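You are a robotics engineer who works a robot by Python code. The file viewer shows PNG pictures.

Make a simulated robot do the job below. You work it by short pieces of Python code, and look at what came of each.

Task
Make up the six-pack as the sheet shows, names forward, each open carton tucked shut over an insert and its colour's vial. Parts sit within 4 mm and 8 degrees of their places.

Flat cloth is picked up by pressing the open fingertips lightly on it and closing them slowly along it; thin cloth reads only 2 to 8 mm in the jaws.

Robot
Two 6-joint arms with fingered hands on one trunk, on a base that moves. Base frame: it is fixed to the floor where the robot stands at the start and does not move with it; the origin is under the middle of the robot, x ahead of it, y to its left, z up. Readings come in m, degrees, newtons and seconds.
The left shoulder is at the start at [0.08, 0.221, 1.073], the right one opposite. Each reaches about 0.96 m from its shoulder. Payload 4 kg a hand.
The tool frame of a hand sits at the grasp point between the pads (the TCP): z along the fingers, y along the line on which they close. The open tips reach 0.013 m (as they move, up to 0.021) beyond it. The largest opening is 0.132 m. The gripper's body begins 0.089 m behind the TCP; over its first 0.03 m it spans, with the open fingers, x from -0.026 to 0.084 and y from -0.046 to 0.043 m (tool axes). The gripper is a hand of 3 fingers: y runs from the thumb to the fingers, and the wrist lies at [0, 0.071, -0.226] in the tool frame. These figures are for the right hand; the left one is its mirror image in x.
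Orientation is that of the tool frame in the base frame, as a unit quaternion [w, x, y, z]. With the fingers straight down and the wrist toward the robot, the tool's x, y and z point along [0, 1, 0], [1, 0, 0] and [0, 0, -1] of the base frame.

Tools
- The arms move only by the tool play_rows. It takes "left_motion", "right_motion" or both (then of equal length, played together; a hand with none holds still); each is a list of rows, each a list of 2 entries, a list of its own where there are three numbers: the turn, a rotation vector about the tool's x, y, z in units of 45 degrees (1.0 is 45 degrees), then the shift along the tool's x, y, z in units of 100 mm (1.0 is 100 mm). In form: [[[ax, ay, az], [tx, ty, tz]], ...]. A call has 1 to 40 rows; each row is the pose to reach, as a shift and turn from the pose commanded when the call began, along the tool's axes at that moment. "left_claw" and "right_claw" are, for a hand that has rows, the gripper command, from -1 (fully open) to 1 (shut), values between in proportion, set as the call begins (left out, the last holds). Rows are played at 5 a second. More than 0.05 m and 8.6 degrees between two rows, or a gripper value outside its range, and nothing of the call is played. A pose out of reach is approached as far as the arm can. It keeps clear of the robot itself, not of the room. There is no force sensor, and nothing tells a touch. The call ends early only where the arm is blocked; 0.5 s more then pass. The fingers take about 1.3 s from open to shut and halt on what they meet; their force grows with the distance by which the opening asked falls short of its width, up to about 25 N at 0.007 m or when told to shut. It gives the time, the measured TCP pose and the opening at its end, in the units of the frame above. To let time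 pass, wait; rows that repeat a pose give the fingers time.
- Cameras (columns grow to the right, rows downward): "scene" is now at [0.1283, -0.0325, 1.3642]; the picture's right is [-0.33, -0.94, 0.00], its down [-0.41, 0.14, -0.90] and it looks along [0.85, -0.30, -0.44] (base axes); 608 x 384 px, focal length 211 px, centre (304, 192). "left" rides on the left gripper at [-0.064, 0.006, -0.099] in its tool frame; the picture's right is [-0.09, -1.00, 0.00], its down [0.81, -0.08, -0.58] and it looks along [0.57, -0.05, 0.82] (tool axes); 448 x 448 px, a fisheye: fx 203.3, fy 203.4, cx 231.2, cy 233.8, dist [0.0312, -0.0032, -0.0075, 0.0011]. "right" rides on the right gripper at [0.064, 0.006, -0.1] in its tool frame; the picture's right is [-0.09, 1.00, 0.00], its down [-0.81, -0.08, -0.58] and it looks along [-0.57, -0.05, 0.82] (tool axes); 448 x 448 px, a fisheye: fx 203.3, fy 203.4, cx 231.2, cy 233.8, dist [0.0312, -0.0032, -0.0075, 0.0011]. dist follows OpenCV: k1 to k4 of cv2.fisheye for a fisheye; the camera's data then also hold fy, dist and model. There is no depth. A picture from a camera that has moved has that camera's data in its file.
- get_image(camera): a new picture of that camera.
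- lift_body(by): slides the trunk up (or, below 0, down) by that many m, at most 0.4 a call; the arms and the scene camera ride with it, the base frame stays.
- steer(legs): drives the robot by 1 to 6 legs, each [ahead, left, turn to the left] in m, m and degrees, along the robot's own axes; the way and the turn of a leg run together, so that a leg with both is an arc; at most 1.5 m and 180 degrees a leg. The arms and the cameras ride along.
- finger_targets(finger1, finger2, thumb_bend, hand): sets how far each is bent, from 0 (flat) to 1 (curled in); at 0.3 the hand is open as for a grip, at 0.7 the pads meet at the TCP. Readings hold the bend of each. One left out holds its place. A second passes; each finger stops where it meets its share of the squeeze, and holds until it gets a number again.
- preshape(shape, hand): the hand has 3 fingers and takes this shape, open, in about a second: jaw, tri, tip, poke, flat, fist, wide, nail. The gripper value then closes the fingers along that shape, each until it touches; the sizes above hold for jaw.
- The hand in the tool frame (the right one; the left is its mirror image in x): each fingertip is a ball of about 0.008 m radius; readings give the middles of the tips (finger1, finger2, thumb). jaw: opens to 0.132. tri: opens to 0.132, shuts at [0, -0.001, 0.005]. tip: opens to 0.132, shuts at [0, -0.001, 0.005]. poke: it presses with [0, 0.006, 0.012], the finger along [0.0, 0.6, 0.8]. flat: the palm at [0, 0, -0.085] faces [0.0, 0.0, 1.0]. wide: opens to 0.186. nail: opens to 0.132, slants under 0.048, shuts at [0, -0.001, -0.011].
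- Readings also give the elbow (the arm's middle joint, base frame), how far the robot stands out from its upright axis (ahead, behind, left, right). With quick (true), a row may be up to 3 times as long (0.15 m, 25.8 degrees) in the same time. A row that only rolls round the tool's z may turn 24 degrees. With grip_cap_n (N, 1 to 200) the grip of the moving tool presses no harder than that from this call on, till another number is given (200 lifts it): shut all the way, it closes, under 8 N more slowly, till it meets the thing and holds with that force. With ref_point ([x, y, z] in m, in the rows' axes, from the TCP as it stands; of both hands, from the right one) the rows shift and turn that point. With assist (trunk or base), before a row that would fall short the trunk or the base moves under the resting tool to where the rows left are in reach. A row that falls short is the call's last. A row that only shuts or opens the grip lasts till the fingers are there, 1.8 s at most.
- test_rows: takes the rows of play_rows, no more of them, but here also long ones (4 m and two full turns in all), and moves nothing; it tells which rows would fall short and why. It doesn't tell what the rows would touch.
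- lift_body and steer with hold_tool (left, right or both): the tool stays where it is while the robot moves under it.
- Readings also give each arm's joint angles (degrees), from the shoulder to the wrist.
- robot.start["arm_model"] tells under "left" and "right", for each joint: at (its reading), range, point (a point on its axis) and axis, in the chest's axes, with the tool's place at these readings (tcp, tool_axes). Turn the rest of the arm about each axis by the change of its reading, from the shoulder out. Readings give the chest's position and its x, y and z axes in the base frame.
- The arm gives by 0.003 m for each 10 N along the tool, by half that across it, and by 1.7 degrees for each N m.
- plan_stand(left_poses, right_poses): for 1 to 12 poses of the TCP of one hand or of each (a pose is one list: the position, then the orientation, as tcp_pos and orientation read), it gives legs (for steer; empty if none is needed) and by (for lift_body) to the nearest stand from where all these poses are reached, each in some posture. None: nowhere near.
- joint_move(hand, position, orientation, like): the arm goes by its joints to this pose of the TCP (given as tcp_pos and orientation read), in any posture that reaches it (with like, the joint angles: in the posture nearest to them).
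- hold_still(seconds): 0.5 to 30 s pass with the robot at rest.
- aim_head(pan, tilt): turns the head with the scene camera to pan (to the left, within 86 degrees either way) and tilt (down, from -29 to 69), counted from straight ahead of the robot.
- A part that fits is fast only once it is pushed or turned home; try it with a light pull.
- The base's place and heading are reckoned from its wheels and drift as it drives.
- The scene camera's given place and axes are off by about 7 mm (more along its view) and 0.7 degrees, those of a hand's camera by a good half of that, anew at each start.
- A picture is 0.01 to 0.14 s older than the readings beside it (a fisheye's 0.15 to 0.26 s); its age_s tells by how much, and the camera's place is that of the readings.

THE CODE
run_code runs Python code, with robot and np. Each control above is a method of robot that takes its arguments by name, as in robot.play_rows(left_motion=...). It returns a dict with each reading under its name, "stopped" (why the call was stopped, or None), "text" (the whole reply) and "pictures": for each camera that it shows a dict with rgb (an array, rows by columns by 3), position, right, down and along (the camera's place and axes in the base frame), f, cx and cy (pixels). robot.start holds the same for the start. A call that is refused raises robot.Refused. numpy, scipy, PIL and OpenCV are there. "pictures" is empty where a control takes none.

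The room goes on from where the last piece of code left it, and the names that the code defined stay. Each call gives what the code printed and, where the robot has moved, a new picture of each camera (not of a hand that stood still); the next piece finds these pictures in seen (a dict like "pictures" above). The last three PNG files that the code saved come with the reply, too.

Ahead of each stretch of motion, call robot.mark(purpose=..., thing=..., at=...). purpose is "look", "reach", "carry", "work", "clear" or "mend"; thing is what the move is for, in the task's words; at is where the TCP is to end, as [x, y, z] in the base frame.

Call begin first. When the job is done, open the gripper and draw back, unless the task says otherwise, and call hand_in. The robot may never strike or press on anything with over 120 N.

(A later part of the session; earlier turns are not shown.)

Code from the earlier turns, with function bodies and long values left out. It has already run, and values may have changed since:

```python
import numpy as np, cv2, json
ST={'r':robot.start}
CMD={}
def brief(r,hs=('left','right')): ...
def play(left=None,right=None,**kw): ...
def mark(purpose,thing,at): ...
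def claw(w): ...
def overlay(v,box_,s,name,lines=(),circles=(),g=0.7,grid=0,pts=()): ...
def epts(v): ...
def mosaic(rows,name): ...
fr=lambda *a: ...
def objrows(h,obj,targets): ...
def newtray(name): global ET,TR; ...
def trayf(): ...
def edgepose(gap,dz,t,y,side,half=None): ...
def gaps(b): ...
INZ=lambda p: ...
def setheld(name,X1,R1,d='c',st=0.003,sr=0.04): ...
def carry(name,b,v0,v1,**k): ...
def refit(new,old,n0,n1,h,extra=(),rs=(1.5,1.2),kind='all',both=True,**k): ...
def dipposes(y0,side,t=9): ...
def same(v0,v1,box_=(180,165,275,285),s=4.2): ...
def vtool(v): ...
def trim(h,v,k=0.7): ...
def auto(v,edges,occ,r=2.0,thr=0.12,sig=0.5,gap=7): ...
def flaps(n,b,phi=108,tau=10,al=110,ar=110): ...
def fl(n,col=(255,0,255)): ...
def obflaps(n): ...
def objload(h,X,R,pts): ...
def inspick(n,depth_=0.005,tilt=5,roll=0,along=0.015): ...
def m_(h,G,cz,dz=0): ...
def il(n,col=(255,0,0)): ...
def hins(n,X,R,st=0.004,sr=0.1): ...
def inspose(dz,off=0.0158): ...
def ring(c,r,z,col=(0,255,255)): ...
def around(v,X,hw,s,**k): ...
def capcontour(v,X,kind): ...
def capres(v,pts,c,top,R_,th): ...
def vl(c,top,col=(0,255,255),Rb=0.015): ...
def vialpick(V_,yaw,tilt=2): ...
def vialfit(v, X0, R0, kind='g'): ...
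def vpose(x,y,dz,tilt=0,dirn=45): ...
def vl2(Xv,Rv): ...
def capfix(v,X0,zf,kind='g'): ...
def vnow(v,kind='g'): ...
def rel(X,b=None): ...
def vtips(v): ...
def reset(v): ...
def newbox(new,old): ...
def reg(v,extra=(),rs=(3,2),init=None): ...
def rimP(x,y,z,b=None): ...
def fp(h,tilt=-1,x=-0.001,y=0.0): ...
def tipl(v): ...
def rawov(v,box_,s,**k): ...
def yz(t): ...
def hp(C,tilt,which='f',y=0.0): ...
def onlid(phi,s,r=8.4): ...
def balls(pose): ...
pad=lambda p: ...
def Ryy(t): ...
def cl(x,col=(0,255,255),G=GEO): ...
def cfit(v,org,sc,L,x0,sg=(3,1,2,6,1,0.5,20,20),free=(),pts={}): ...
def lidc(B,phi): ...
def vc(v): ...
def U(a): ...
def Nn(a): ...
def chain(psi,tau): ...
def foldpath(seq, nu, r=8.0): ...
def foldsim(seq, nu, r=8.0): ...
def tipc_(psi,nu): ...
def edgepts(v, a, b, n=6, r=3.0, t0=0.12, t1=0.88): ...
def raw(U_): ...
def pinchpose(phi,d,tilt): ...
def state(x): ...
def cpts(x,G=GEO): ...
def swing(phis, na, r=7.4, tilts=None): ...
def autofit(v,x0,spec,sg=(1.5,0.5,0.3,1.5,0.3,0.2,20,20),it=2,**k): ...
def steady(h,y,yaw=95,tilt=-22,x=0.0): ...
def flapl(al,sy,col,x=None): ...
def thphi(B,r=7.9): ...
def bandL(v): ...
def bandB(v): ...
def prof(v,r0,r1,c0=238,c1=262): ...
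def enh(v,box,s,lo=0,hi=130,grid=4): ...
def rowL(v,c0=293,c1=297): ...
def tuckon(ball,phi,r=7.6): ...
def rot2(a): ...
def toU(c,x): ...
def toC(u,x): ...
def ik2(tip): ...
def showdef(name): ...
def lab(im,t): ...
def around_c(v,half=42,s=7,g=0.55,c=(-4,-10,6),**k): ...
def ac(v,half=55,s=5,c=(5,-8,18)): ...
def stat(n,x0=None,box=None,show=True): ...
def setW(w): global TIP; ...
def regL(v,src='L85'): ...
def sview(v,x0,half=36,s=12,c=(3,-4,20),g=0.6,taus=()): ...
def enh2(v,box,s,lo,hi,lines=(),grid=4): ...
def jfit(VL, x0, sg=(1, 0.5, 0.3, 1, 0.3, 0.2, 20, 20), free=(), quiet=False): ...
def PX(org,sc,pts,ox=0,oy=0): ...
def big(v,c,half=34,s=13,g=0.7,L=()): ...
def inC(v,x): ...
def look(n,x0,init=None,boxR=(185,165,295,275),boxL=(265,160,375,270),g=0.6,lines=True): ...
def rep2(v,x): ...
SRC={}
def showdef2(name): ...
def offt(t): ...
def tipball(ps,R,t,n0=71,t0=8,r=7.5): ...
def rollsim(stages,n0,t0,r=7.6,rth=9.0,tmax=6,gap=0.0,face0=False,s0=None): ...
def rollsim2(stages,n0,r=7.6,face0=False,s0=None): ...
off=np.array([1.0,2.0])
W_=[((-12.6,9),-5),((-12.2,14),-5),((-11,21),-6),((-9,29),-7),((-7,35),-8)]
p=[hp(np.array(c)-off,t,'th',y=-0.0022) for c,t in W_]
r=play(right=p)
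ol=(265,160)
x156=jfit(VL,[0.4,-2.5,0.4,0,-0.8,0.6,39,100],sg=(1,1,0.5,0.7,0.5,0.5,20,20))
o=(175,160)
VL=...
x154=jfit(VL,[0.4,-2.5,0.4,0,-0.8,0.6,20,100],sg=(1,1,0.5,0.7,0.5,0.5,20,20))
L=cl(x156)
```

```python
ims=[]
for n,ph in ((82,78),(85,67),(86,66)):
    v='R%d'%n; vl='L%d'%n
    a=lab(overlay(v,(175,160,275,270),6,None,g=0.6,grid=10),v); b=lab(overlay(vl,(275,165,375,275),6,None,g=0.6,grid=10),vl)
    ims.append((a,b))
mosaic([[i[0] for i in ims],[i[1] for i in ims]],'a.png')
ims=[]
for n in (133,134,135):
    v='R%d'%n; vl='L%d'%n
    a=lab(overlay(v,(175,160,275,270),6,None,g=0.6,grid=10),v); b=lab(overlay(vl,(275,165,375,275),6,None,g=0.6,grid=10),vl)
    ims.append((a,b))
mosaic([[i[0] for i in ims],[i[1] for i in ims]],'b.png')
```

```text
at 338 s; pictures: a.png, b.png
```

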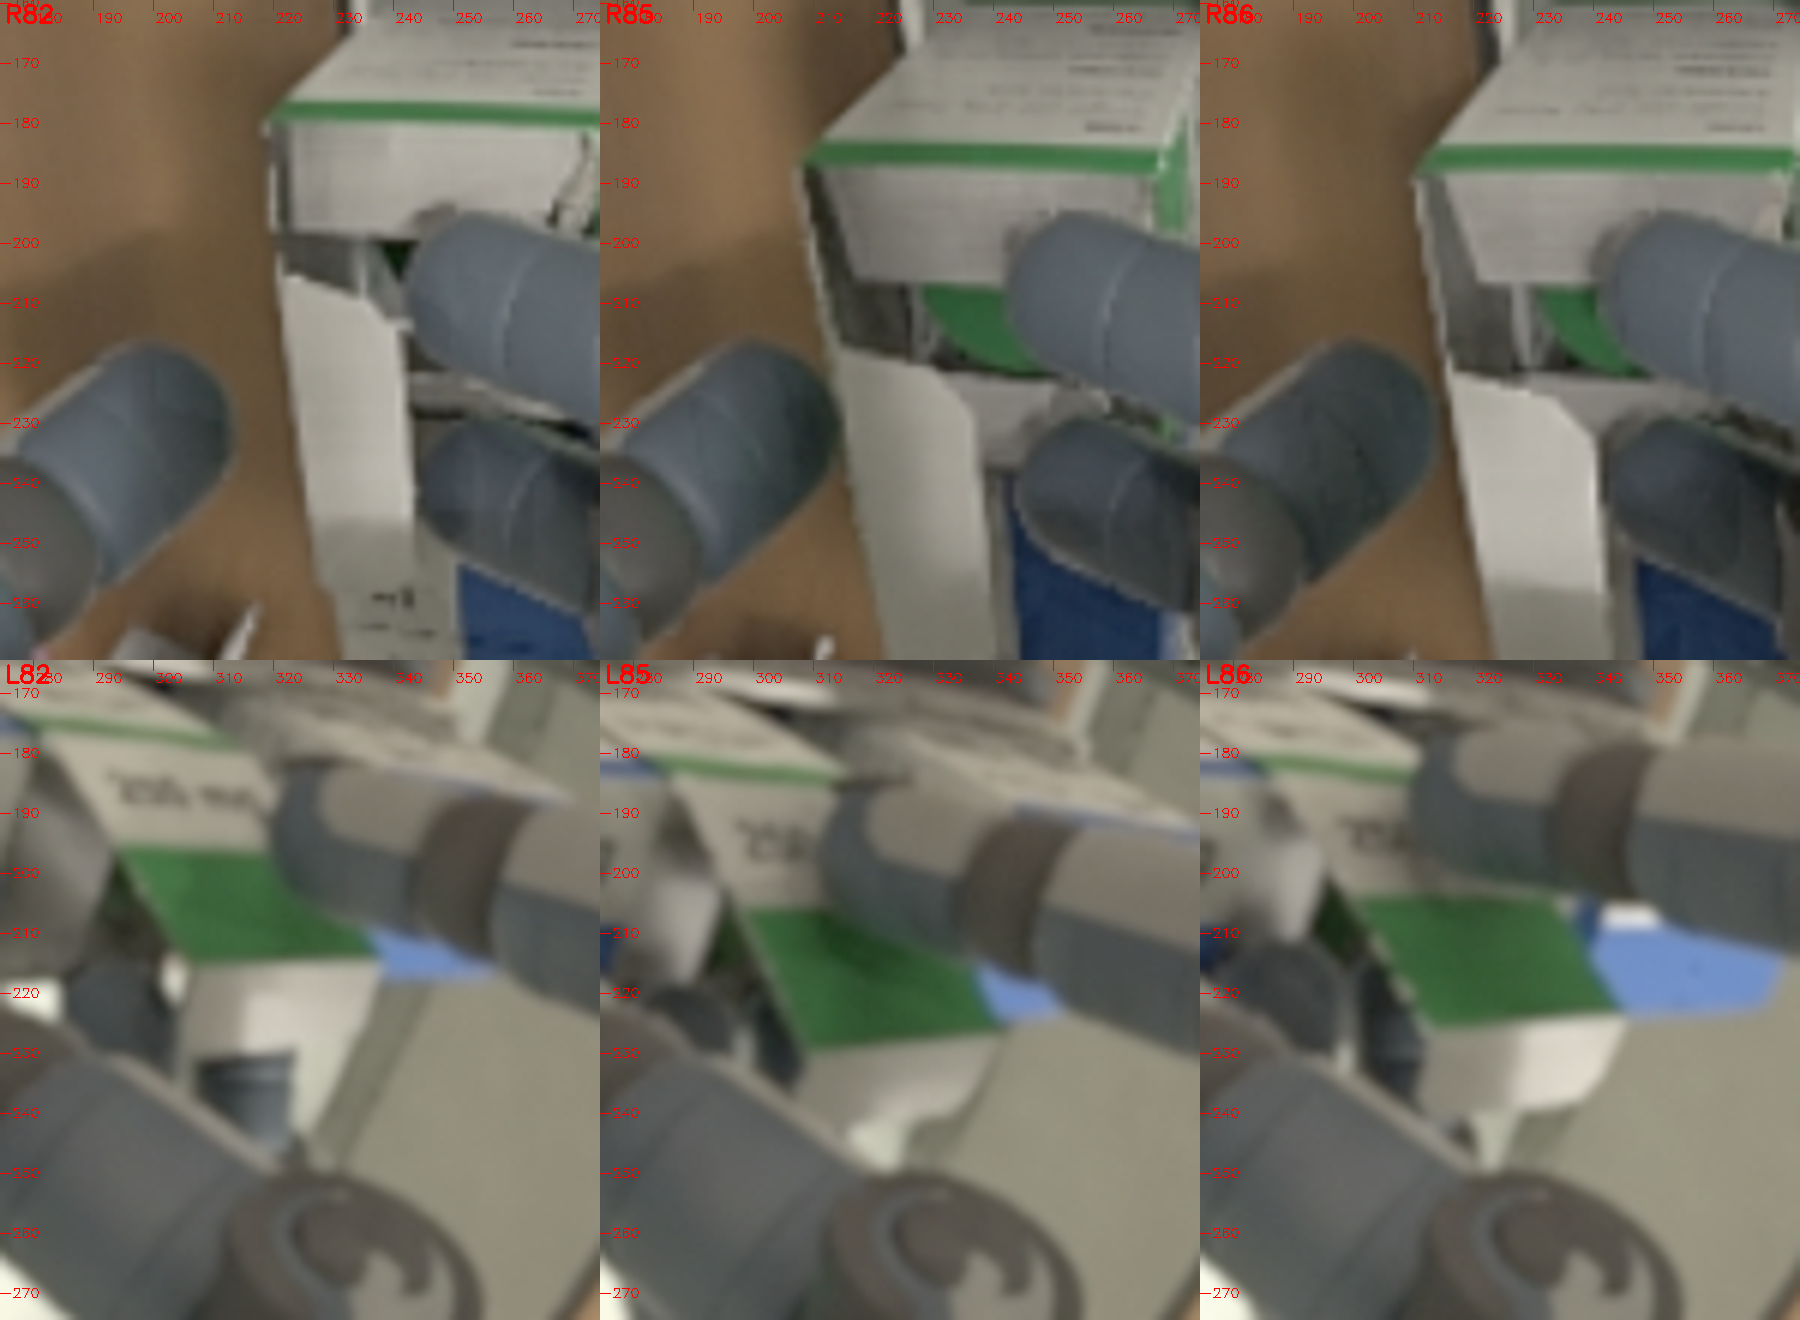

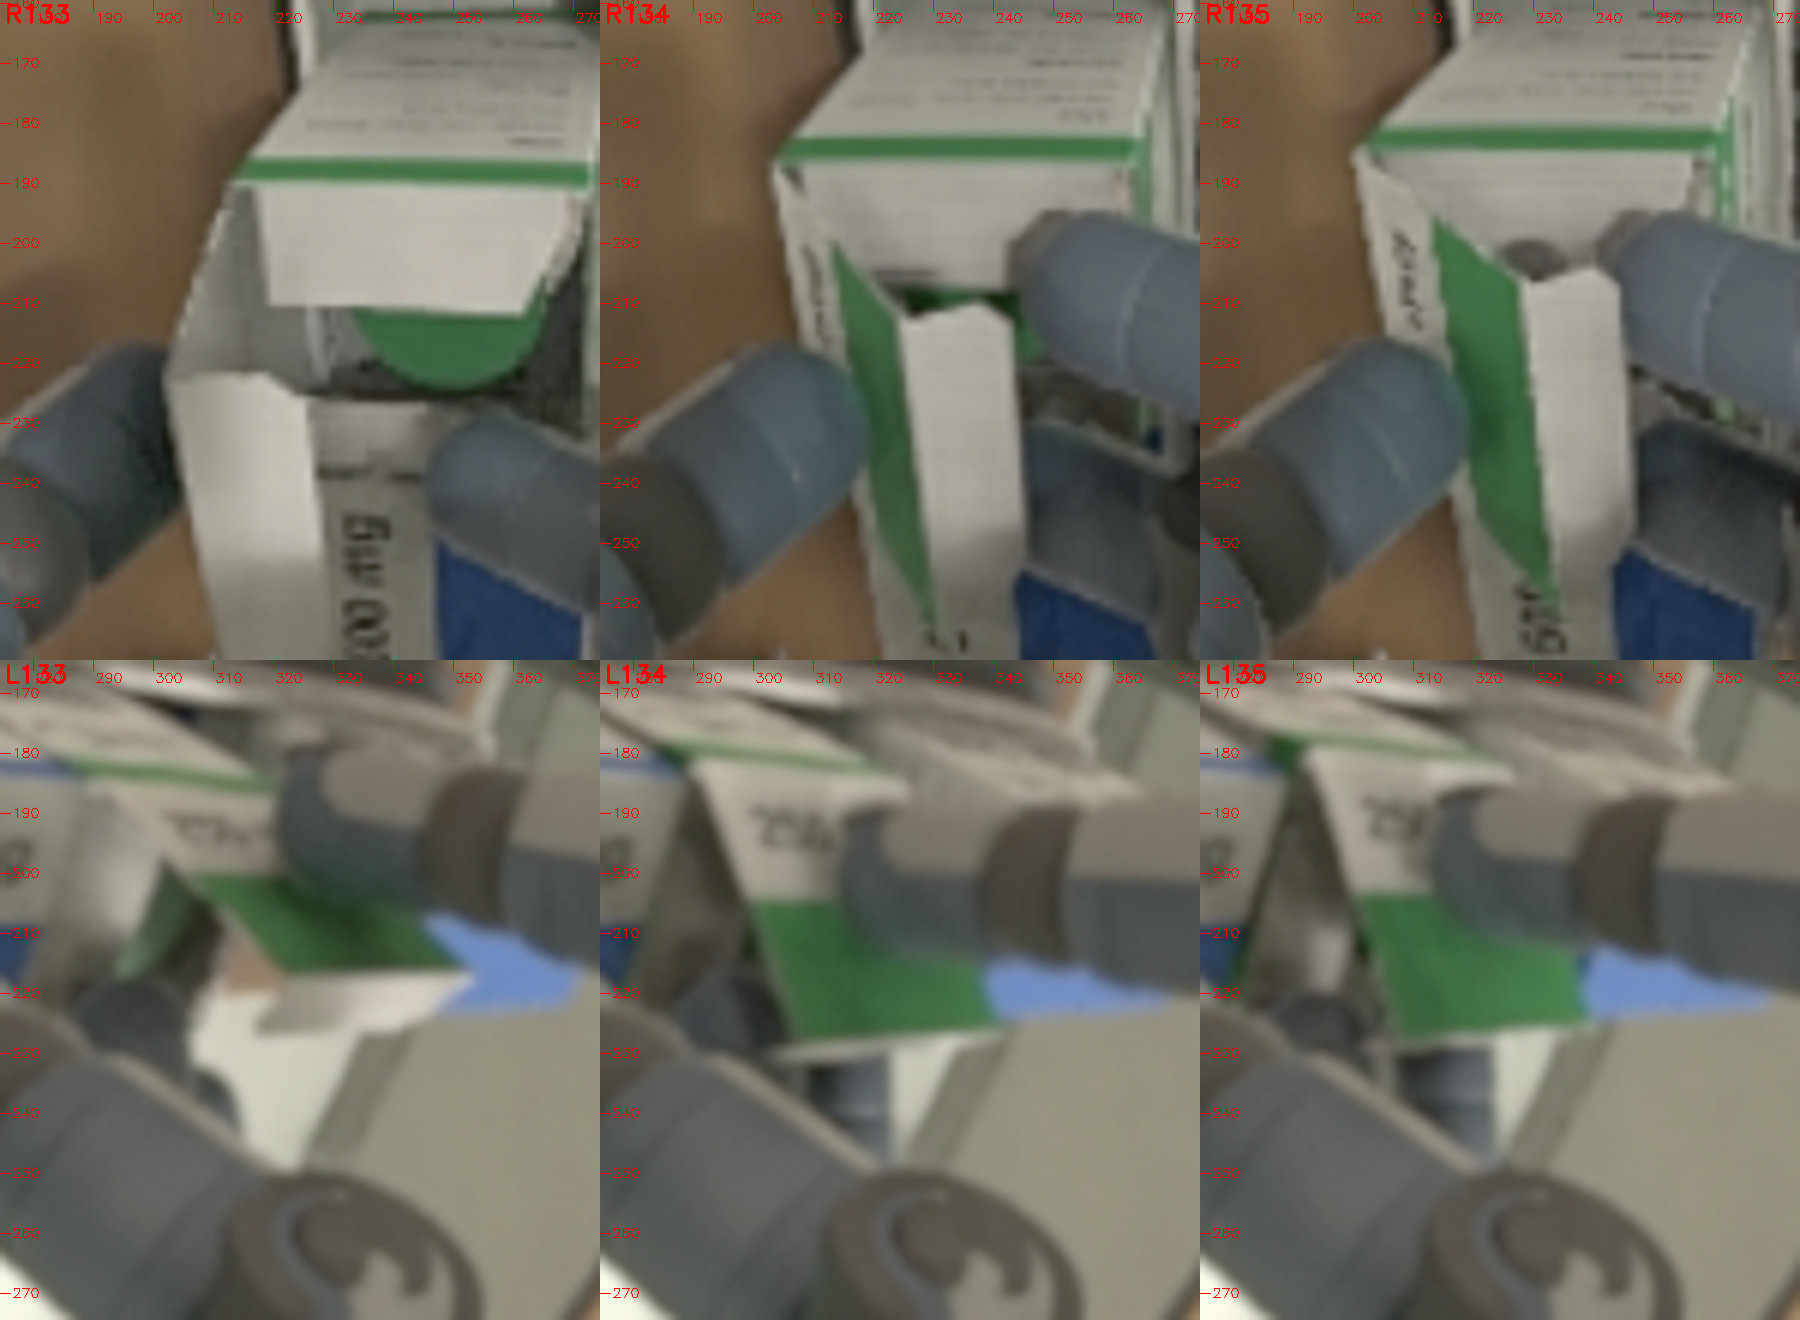

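```python
for n in (78,86,129,130):
    v='R%d'%n; P,T=vtool(v); tz=T[:,2]
    print(v,[rel(t).tolist() for t in vtips(v)],'tilt %.1f'%np.degrees(np.arctan2(-tz[0],-tz[2])))
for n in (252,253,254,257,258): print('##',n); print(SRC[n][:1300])
x0=[-0.5,-1.5,0,0,0,0,97,97]; L=cl(x0)[:4]
def flapl2(al,sy,col,x,ln=12.7):
    a=np.radians(al); _,O,R=cpts(x)
    f=lambda X,s:O+R@np.array([X,sy*(18.6-s*np.cos(a)),0.0+s*np.sin(a)])/1000
    P=[f(-16.9,0),f(-13.7,ln),f(13.8,ln),f(17,0)]
    return [(P[i],P[i+1],col) for i in range(3)]
for al,col in((15,(255,0,0)),(0,(255,255,0)),(-15,(0,255,0))): L+=flapl2(al,1,col,x0)
mosaic([[overlay('R129',(240,185,325,270),10,None,lines=L,g=0.55),overlay('L129',(265,170,350,255),10,None,g=0.55,lines=L)],[overlay('R129',(240,185,325,270),10,None,g=0.55),overlay('L129',(265,170,350,255),10,None,g=0.55)]],'a.png')
```

```text
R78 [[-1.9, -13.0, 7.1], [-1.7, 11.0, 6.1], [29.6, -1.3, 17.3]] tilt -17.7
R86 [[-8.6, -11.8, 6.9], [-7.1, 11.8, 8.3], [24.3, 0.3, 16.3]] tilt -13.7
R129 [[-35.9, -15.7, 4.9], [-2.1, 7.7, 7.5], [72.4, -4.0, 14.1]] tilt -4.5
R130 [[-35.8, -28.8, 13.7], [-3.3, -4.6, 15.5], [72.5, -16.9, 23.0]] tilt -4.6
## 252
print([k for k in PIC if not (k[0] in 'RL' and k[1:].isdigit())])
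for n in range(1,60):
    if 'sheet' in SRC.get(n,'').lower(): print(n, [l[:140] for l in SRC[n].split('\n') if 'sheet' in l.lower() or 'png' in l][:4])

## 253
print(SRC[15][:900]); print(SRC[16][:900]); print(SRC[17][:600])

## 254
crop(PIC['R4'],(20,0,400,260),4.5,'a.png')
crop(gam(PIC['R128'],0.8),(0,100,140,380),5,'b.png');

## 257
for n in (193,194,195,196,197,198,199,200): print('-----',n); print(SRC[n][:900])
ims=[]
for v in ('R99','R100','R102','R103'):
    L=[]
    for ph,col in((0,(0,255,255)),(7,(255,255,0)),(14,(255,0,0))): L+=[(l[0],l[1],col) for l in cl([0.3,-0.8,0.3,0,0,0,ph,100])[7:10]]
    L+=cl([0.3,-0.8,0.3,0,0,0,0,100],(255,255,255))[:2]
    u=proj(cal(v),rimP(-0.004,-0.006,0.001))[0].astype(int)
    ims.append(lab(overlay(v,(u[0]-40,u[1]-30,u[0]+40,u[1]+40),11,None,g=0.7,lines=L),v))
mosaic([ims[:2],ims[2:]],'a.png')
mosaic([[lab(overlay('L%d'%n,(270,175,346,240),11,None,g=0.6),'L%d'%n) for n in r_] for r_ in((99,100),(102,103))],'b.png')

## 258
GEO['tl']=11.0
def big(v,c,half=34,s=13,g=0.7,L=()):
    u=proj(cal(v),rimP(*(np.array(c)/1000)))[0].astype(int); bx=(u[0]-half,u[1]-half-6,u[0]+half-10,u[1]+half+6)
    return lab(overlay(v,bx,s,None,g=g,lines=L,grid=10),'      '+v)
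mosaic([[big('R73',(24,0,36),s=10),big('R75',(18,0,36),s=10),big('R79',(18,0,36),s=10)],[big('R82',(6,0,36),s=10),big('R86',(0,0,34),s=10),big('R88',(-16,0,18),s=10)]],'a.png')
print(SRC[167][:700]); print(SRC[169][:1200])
at 338 s; pictures: a.png
```

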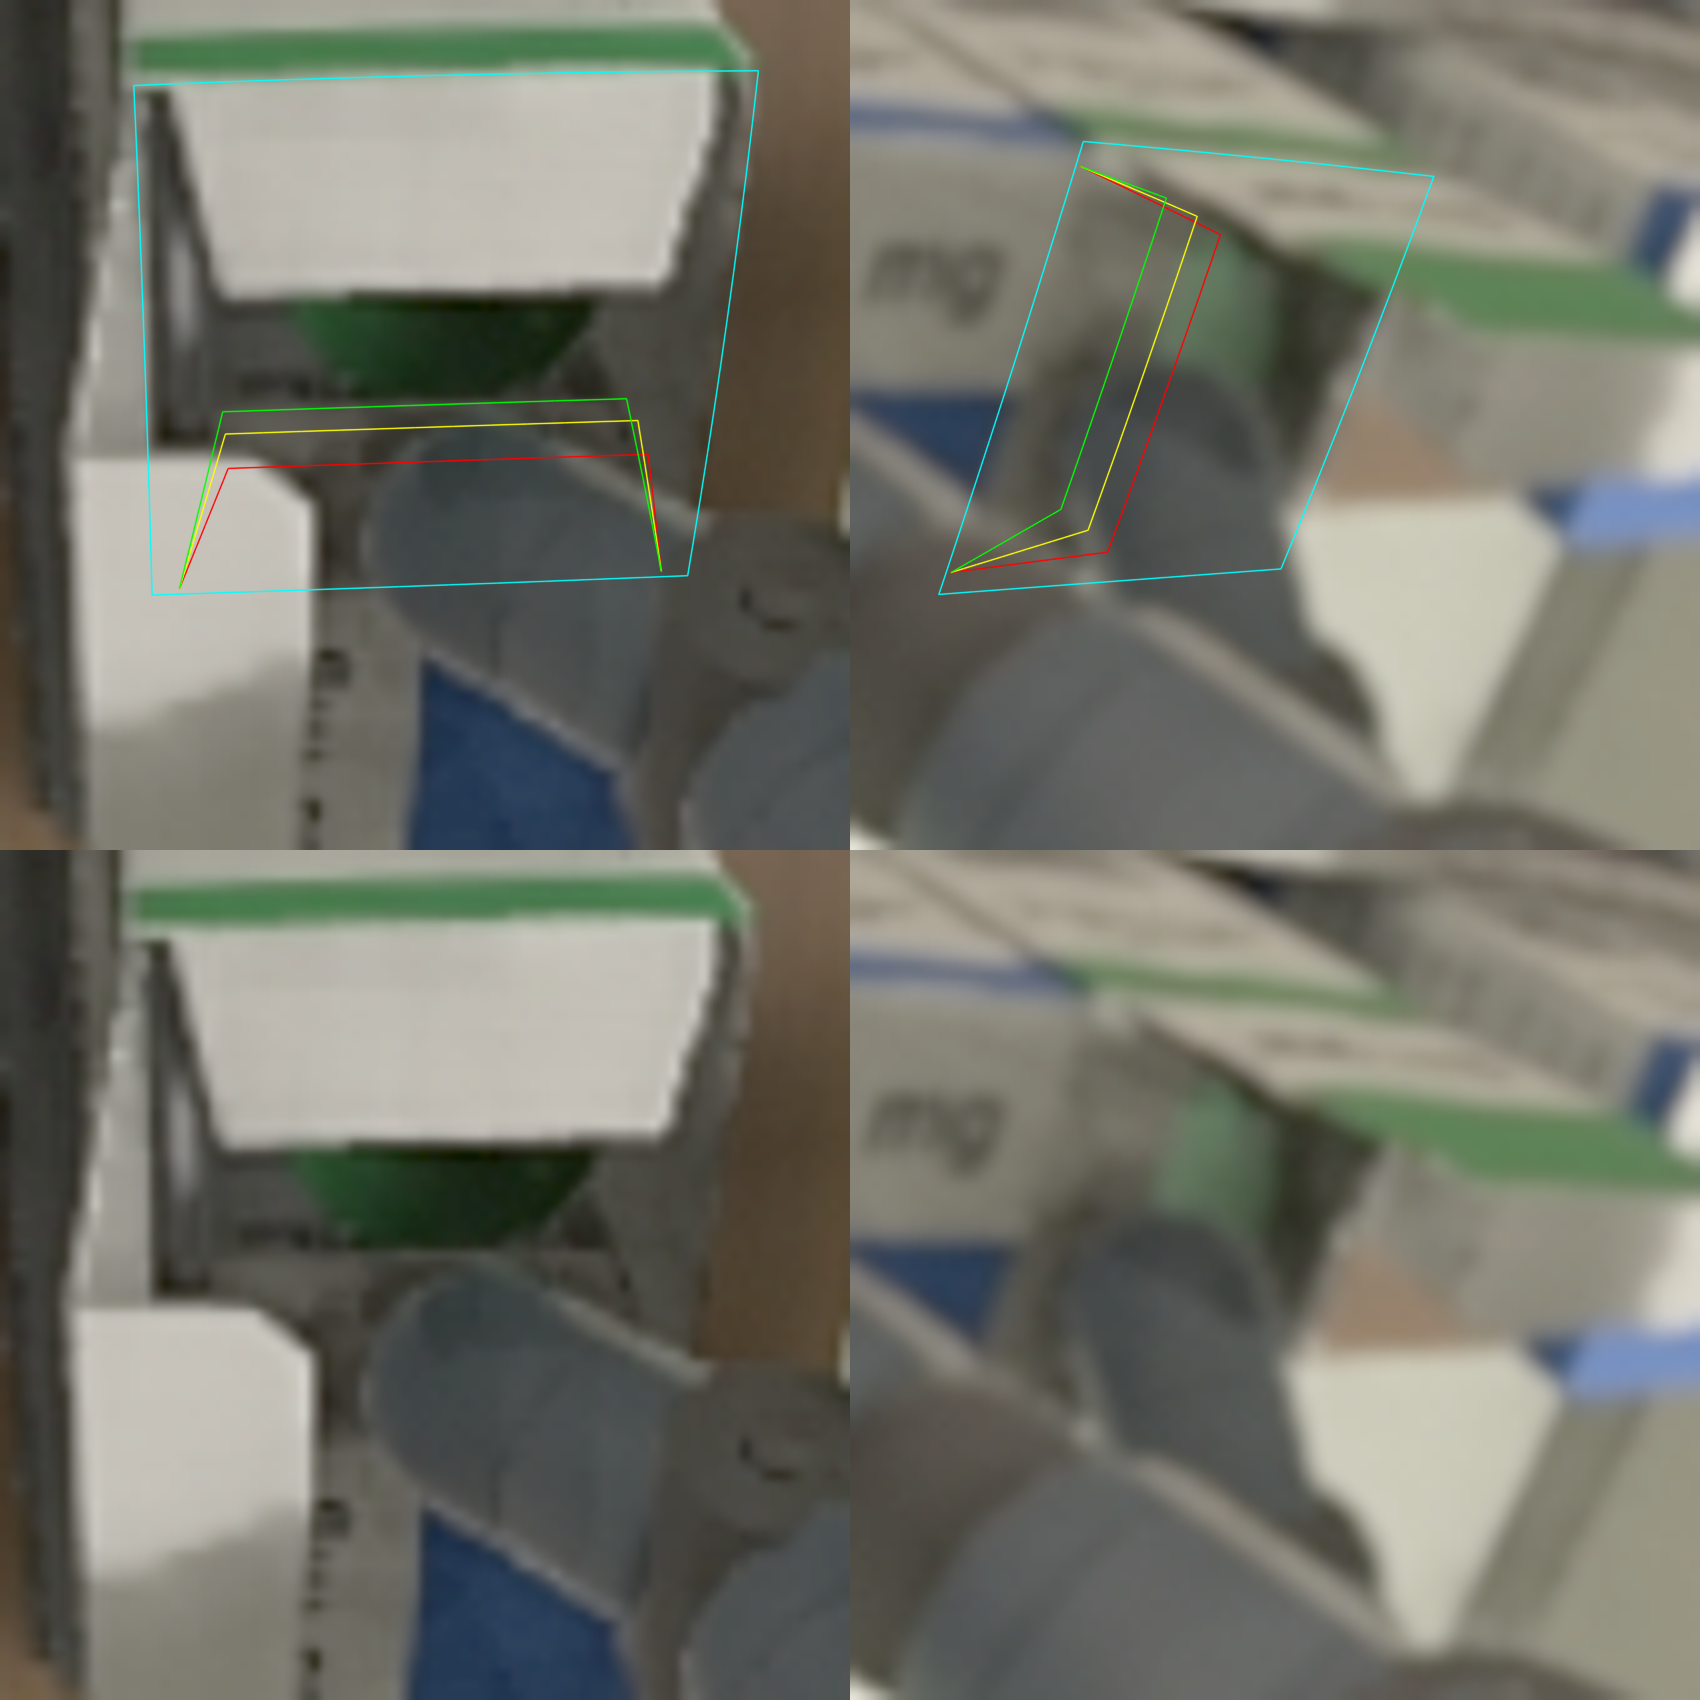

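```python
trim('right','R156',0.7)
TIP={'f':np.array([0.0148,0.0052]),'th':np.array([-0.0160,0.0042])}
print(balls(CMD['right']),rel(CMD['right'][0]))
off=np.array([-1.0,0.2])
W_=[((-39,25.5),-14),((-33,19),-21),((-27.5,13),-26),((-22.5,11),-27),((-19.8,14.8),-26.5),((-16.8,19),-25.5),((-13.3,22.5),-24.5),((-9,25),-24),((-5,25.5),-24),((-3.8,21),-24.5),((-4.3,15),-25),((-5.5,11.3),-25),((-6,9.8),-25)]
p=[hp(np.array(c)-off,t,'f',y=-0.002) for c,t in W_]
for q in p:
    f,t=balls(q); print(f+off,t+off,round(thphi(t+off,8.7),1),end='; ')
mark('mend','tuck flap of the green carton',p[-1][0])
r=play(right=p,right_claw=claw(0.015),grip_cap_n=200)
look(157,[0,-2.3,0,0,0,0,60,103],'R143',boxR=(195,160,305,270))
```

```text
trim right [-0.  -0.6  1. ] [-0.11  0.35  0.06]
[array([-40.3,  28. ]), array([-10. ,  33.2])] [-26.4  -2.4  35.2]
[-39.   25.5] [-9.4 33.9] 38.8; [-33.  19.] [-4.6 31. ] 40.0; [-27.5  13. ] [-0.3 27.4] 40.0; [-22.5  11. ] [ 4.5 25.9] 44.0; [-19.8  14.8] [ 7.3 29.4] 52.7; [-16.8  19. ] [10.6 33.2] 61.6; [-13.3  22.5] [14.3 36.2] 69.4; [-9. 25.] [18.7 38.4] 77.1; [-5.  25.5] [22.7 38.9] 83.3; [-3.8 21. ] [23.8 34.7] 84.3; [-4.3 15. ] [23.2 28.9] 81.9; [-5.5 11.3] [22.  25.2] 77.8; [-6.   9.8] [21.5 23.7] 75.7; t 340.7 stopped None chest [0.2769, -0.0038, 1.4717]
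  right [ 0.4149 -0.1002  0.9161] err mm [-0.2 -0.3  0.8] deg 0.3 w 0.0156 q [-35.4, -26.1, 0.0, 117.8, -50.2, -43.4, -122.3]
R157 t0=-0.4(0.2) r0=0.2(0.1) t1=0.4(0.2) r1=0.2(0.1) t2=0.9(0.2) r2=-0.2(0.1)
[[-4.6, -13.4, 9.6], [-4.8, 9.8, 9.0], [24.0, -2.0, 24.2]] [[0.0114, 0.0154, 0.005], [-0.0118, 0.0158, 0.0053], [0.0, -0.0167, 0.004]] [0.66, 0.65, 0.65] dx 0.52
at 341 s; pictures: scene, right, a.png
```

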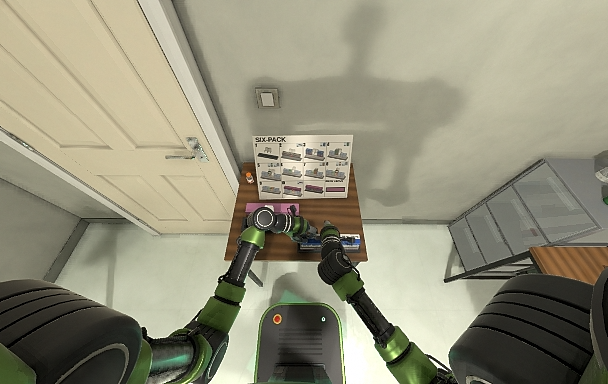

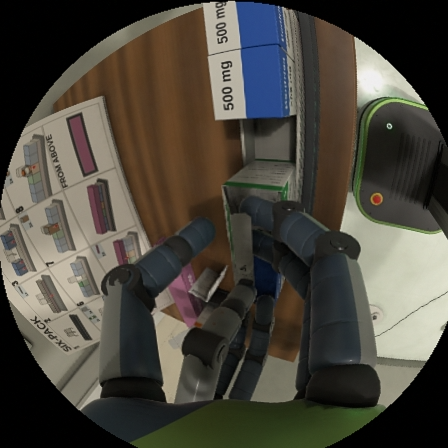

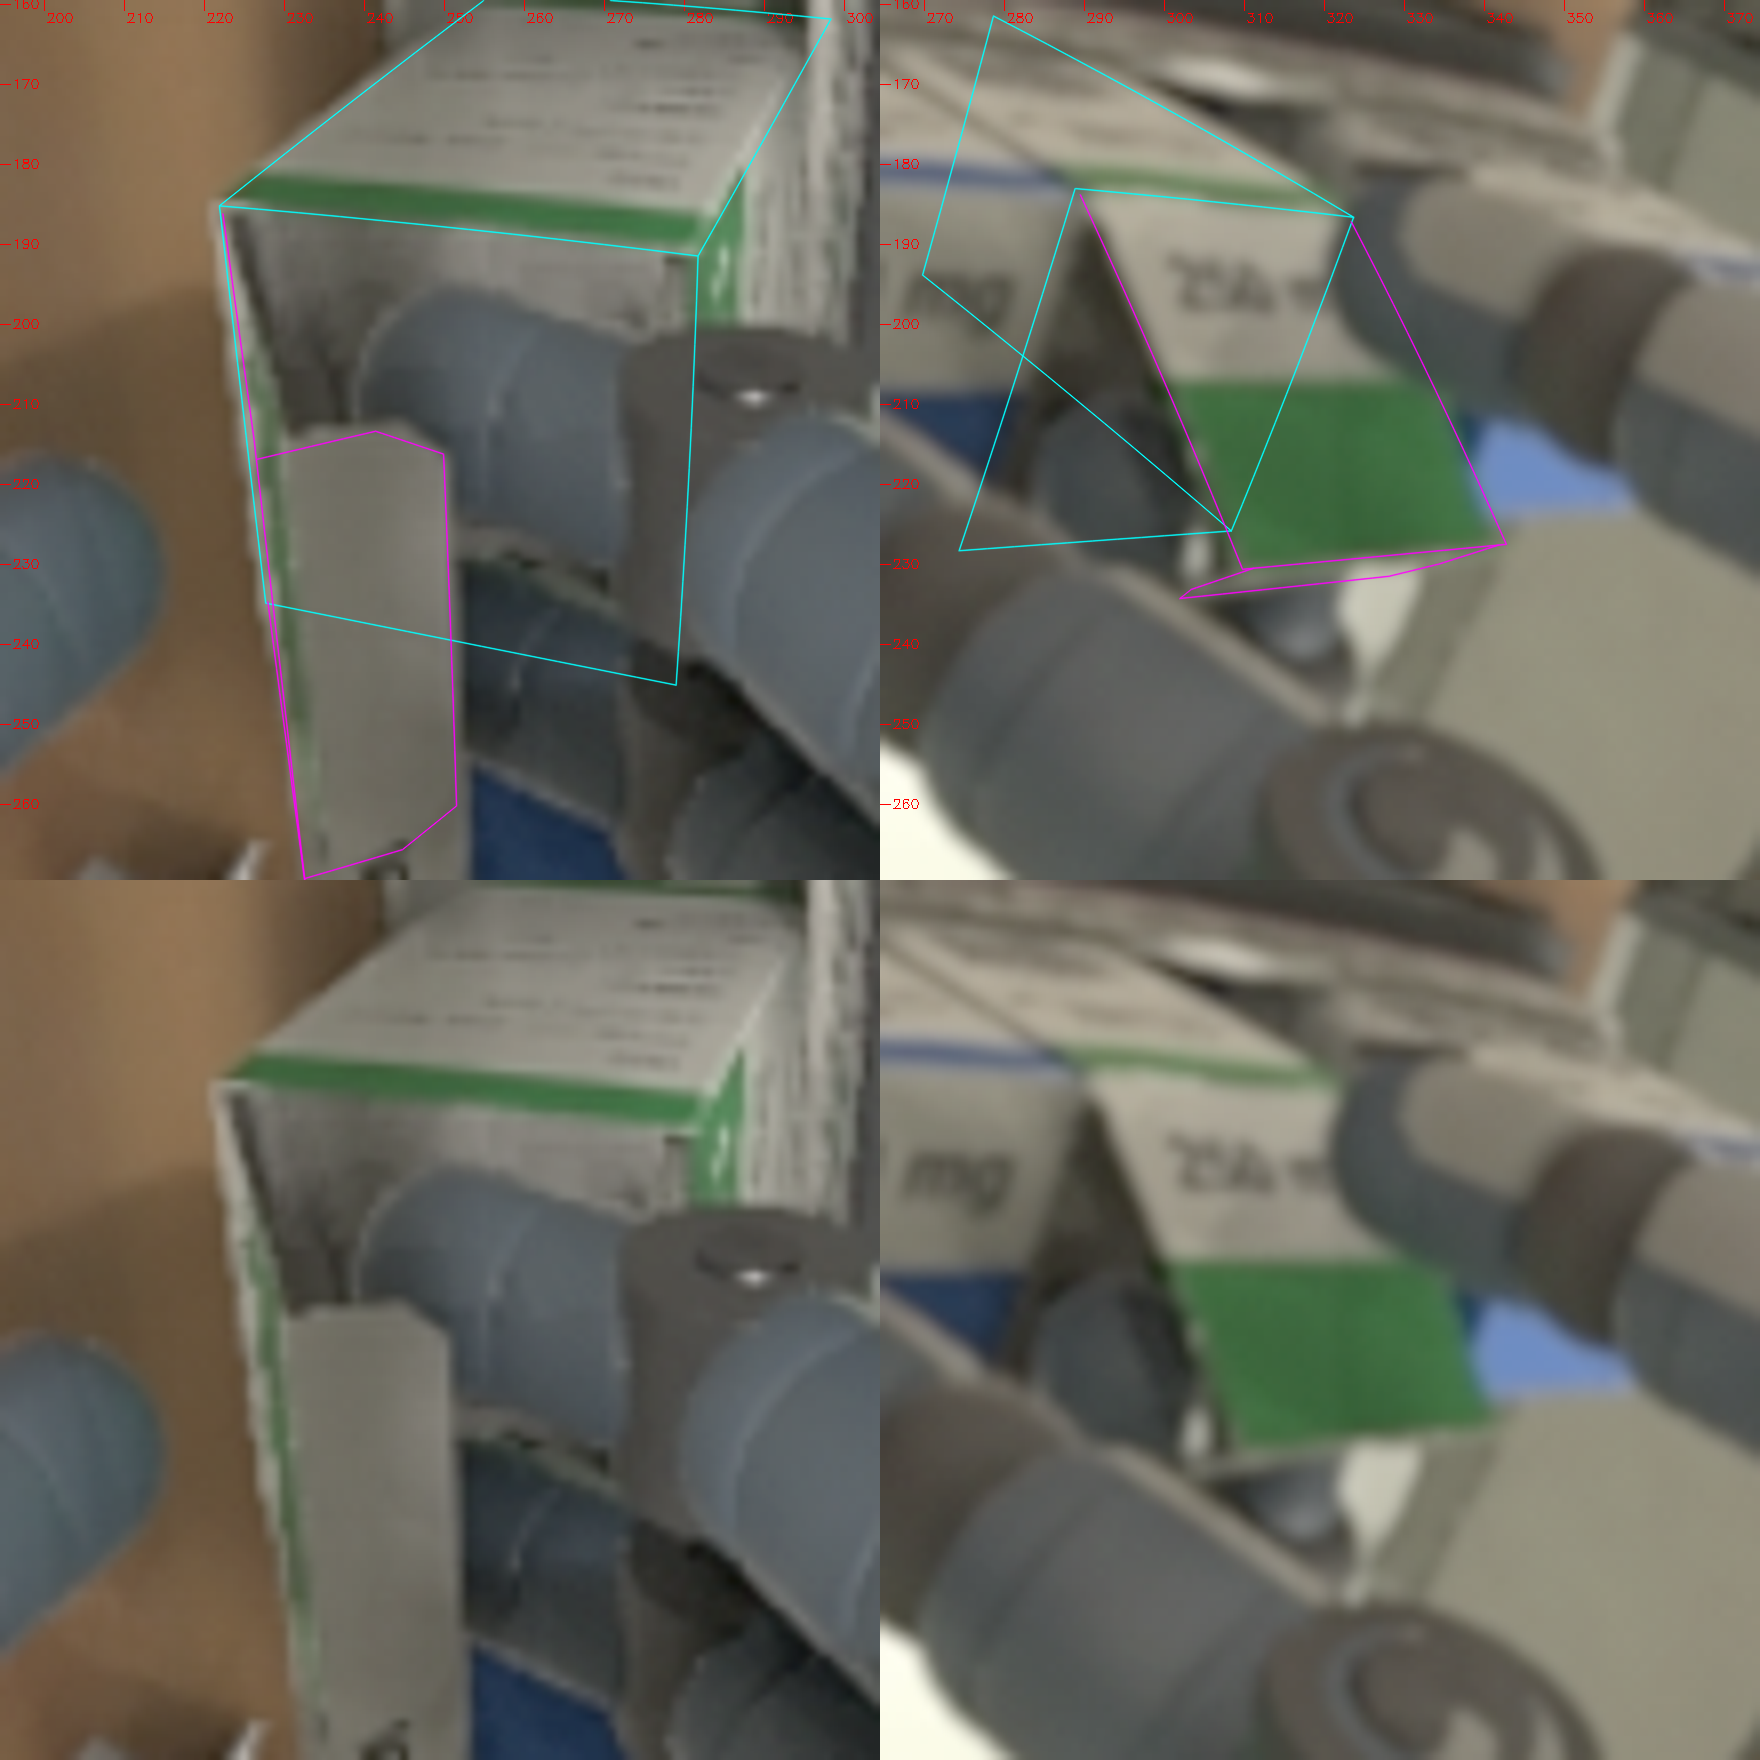

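```python
trim('right','R157',0.6)
TIP={'f':np.array([0.0124,0.0052]),'th':np.array([-0.0134,0.0042])}
off=np.array([0.0,0.0])
W_=[((-6.8,9.7),-23.5),((-9.3,9.6),-21.5),((-12,9.9),-20),((-14.5,10.6),-18.5)]
p=[hp(np.array(c)-off,t,'f',y=-0.0018) for c,t in W_]
mark('mend','green carton tuck flap',p[-1][0])
r=play(right=p,right_claw=claw(0.0085))
look(158,[-3,-2.3,1,-3,0,0,45,90],'R157',boxR=(180,160,290,270))
```

```text
trim right [1.  0.1 0.1] [-0.32 -0.38  0.09]
t 342.1 stopped None chest [0.2774, -0.004, 1.4717]
  right [ 0.4052 -0.0999  0.9178] err mm [ 0.8 -0.2  3.6] deg 0.4 w 0.0095 q [-33.8, -24.9, 0.0, 120.1, -39.6, -48.6, -132.2]
R158 t0=-0.8(0.3) r0=0.1(0.1) t1=0.6(0.3) r1=-0.1(0.1) t2=0.5(0.2) r2=0.3(0.1)
[[-10.6, -13.8, 16.6], [-11.7, 9.9, 16.6], [3.9, -1.8, 23.4]] [[0.0122, 0.0061, 0.0036], [-0.0115, 0.0075, 0.0032], [0.0, -0.0096, 0.0018]] [0.71, 0.7, 0.67] dx -6.7
at 343 s; pictures: scene, right, a.png
```

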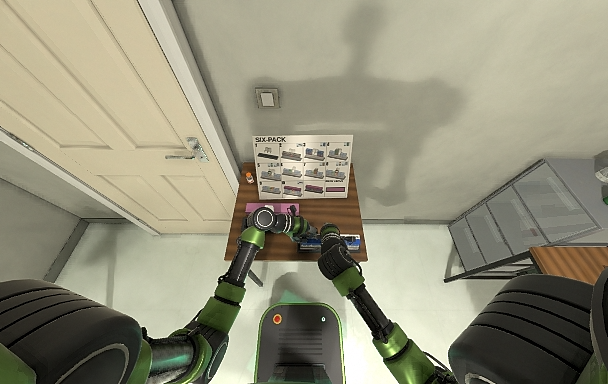

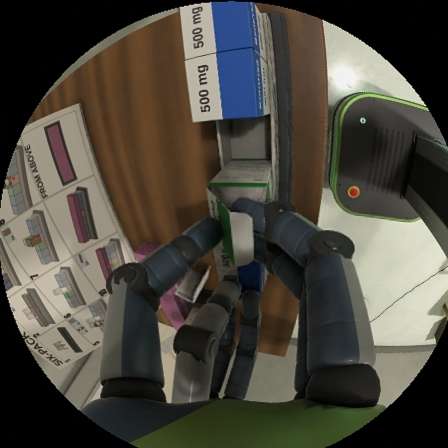

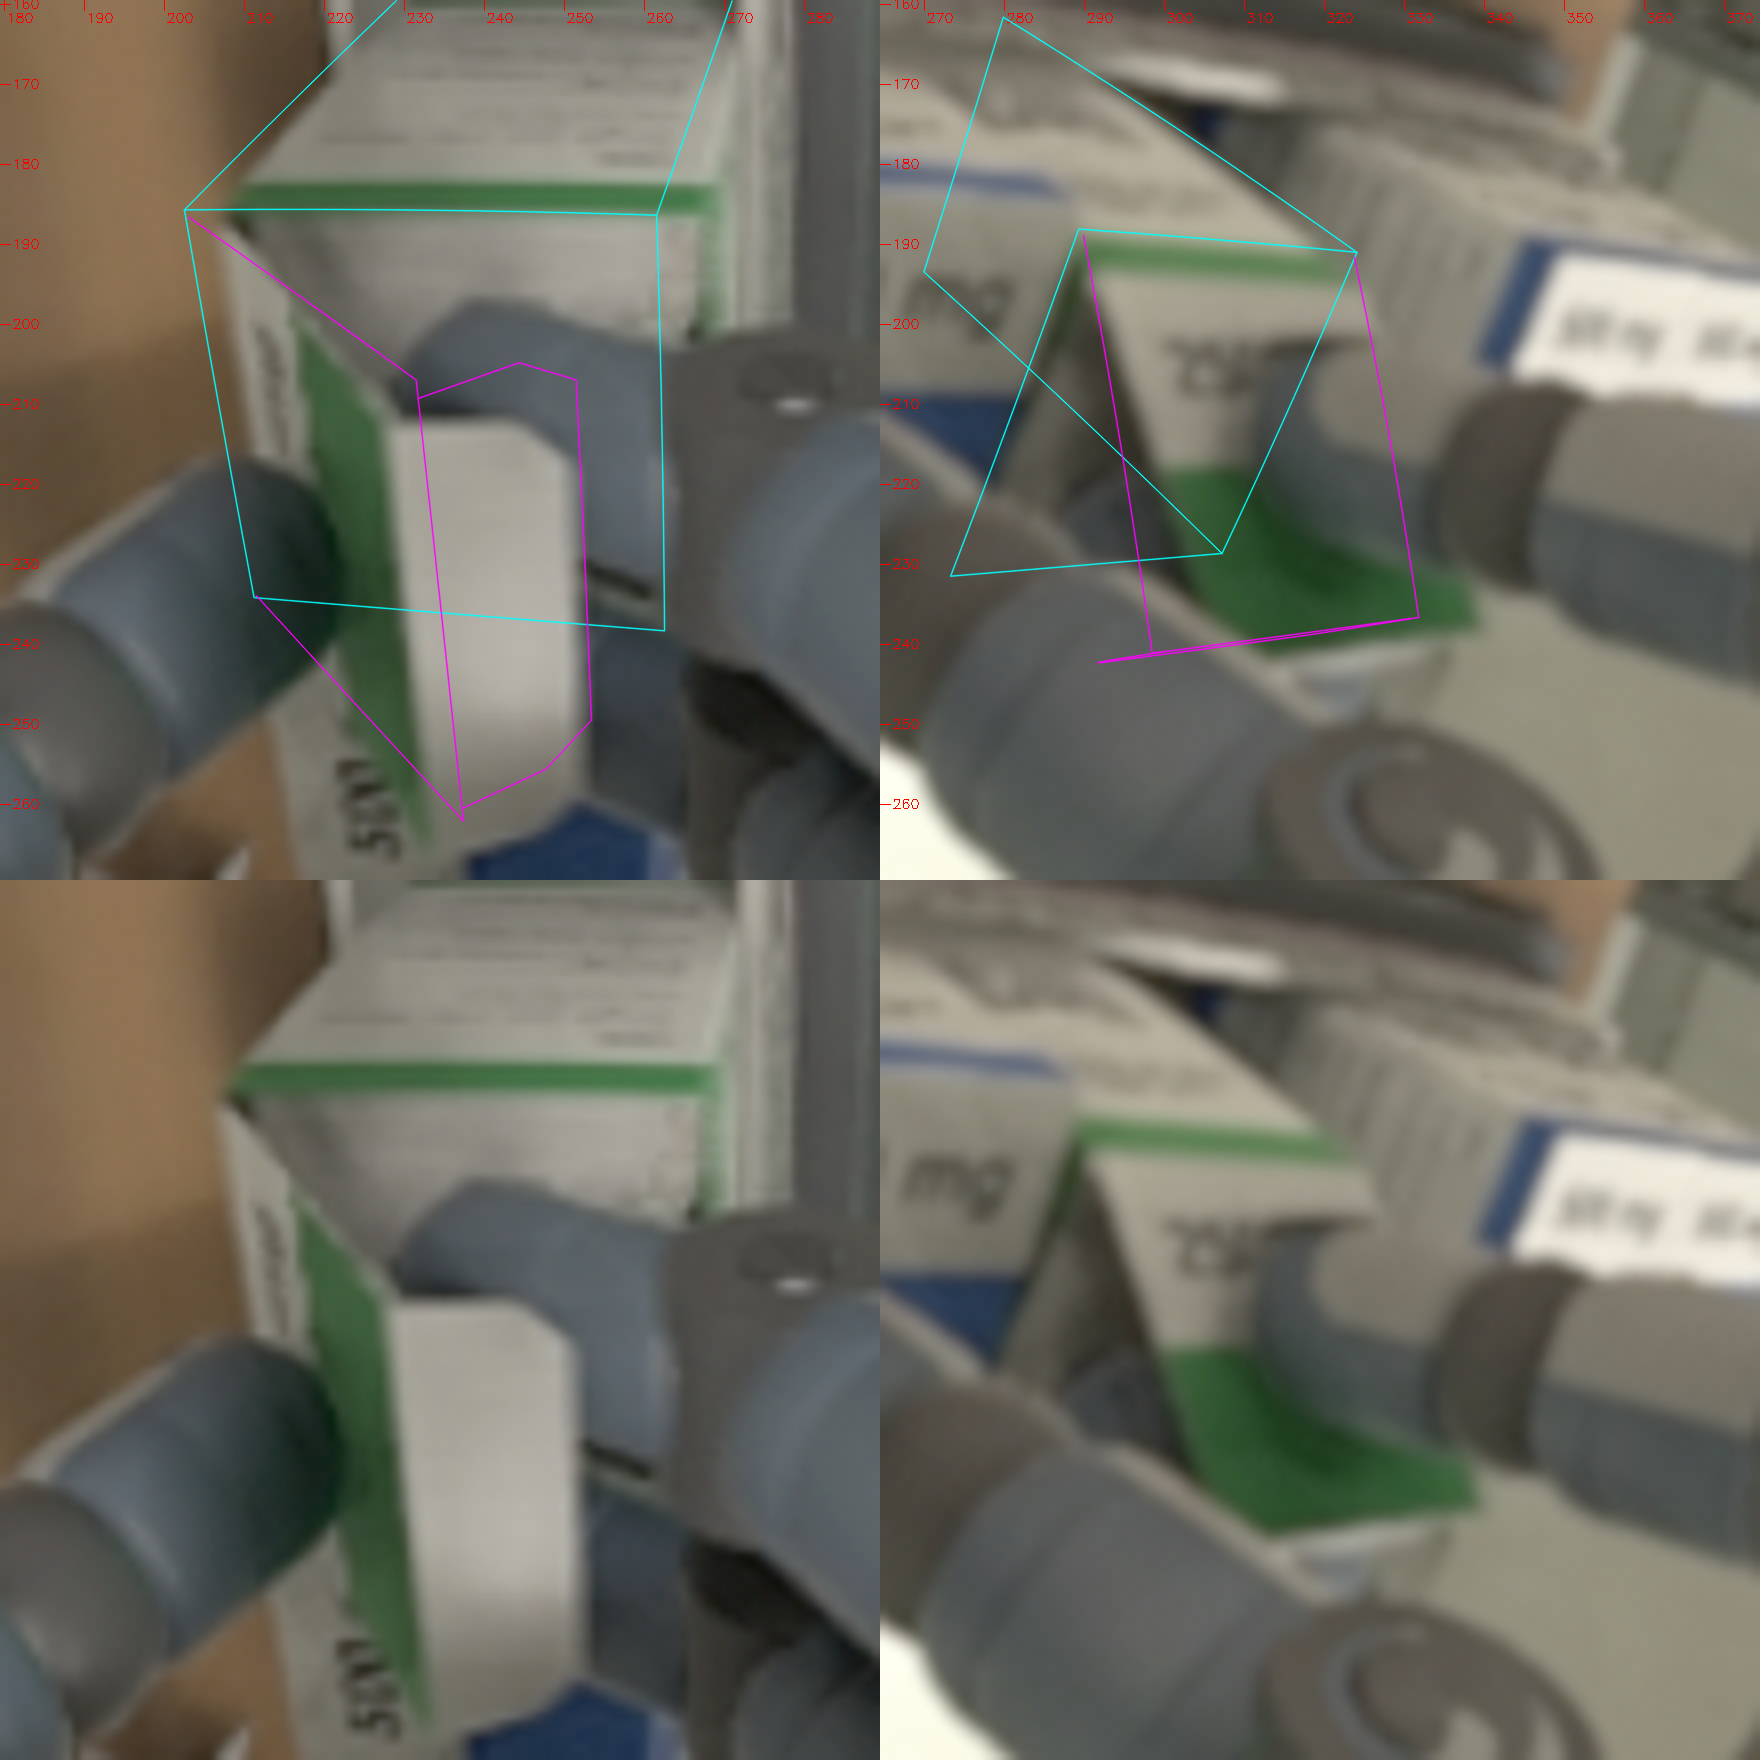

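```python
o=(180,160); ol=(265,160)
VL={'R158':{'BRT-FRT':PX(o,8,[(260,212),(480,212),(690,215)]),'hR-hL':PX(o,8,[(226,260),(243,370),(255,450)]),'eL-eR':PX(o,8,[(393,440),(412,630),(435,830)]),'hR-eR':PX(o,8,[(255,255),(310,320),(375,400)]),'FRT-FLT':PX(o,8,[(703,240),(705,310)]),'tL-tR':PX(o,8,[(578,490),(583,630),(585,780)]),'nR-mR':PX(o,8,[(420,420),(500,421)])},
    'L158':{'eL-eR':PX(ol,8,[(1285,656),(1380,642),(1465,630)],880),'hL-eL':PX(ol,8,[(1100,310),(1140,410),(1180,510)],880),'hR-hL':PX(ol,8,[(1110,270),(1330,284)],880),'hR-eR':PX(ol,8,[(1368,310),(1472,600)],880),'tL-tR':PX(ol,8,[(1310,678),(1400,664)],880)}}
x158=jfit(VL,[-6.7,-2.5,2,-6,-0.8,0.6,55,85],sg=(1,1,1,1.5,0.7,0.7,20,20)); rep2('R158',x158)
L=cl(x158)
mosaic([[overlay('R158',(180,160,290,270),8,None,lines=L,g=0.6,circles=vc('R158')),overlay('L158',(265,160,375,270),8,None,g=0.6,lines=L)]],'a.png')
print(balls(CMD['right']))
```

```text
dx=-5.8(0.2) dy=-2.5(0.2) dz=1.2(0.4) pitch=-5.4(1.1) yaw=-1.0(0.3) roll=0.4(0.4) phi=55.0(1.1) tau=85.9(1.9) {'R158:nR-mR': [-0.0, 2.3], 'L158:hL-eL': [-0.1, -1.7, -3.4], 'L158:hR-eR': [-1.1, -3.7]}
balls [[-3.0, -11.3, 15.9], [-4.7, 12.3, 15.8], [11.7, 1.0, 21.2]] E [-2.6 30.4] tip [-12.7  24.4] psi 37.6 tipdist [np.float64(12.9), np.float64(11.8)] along/normal [[7.8, -12.3], [9.3, -11.5]] thumb n 6.4
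[array([-14.5,  10.6]), array([ 9.6, 19.7])]
at 343 s; pictures: a.png
```

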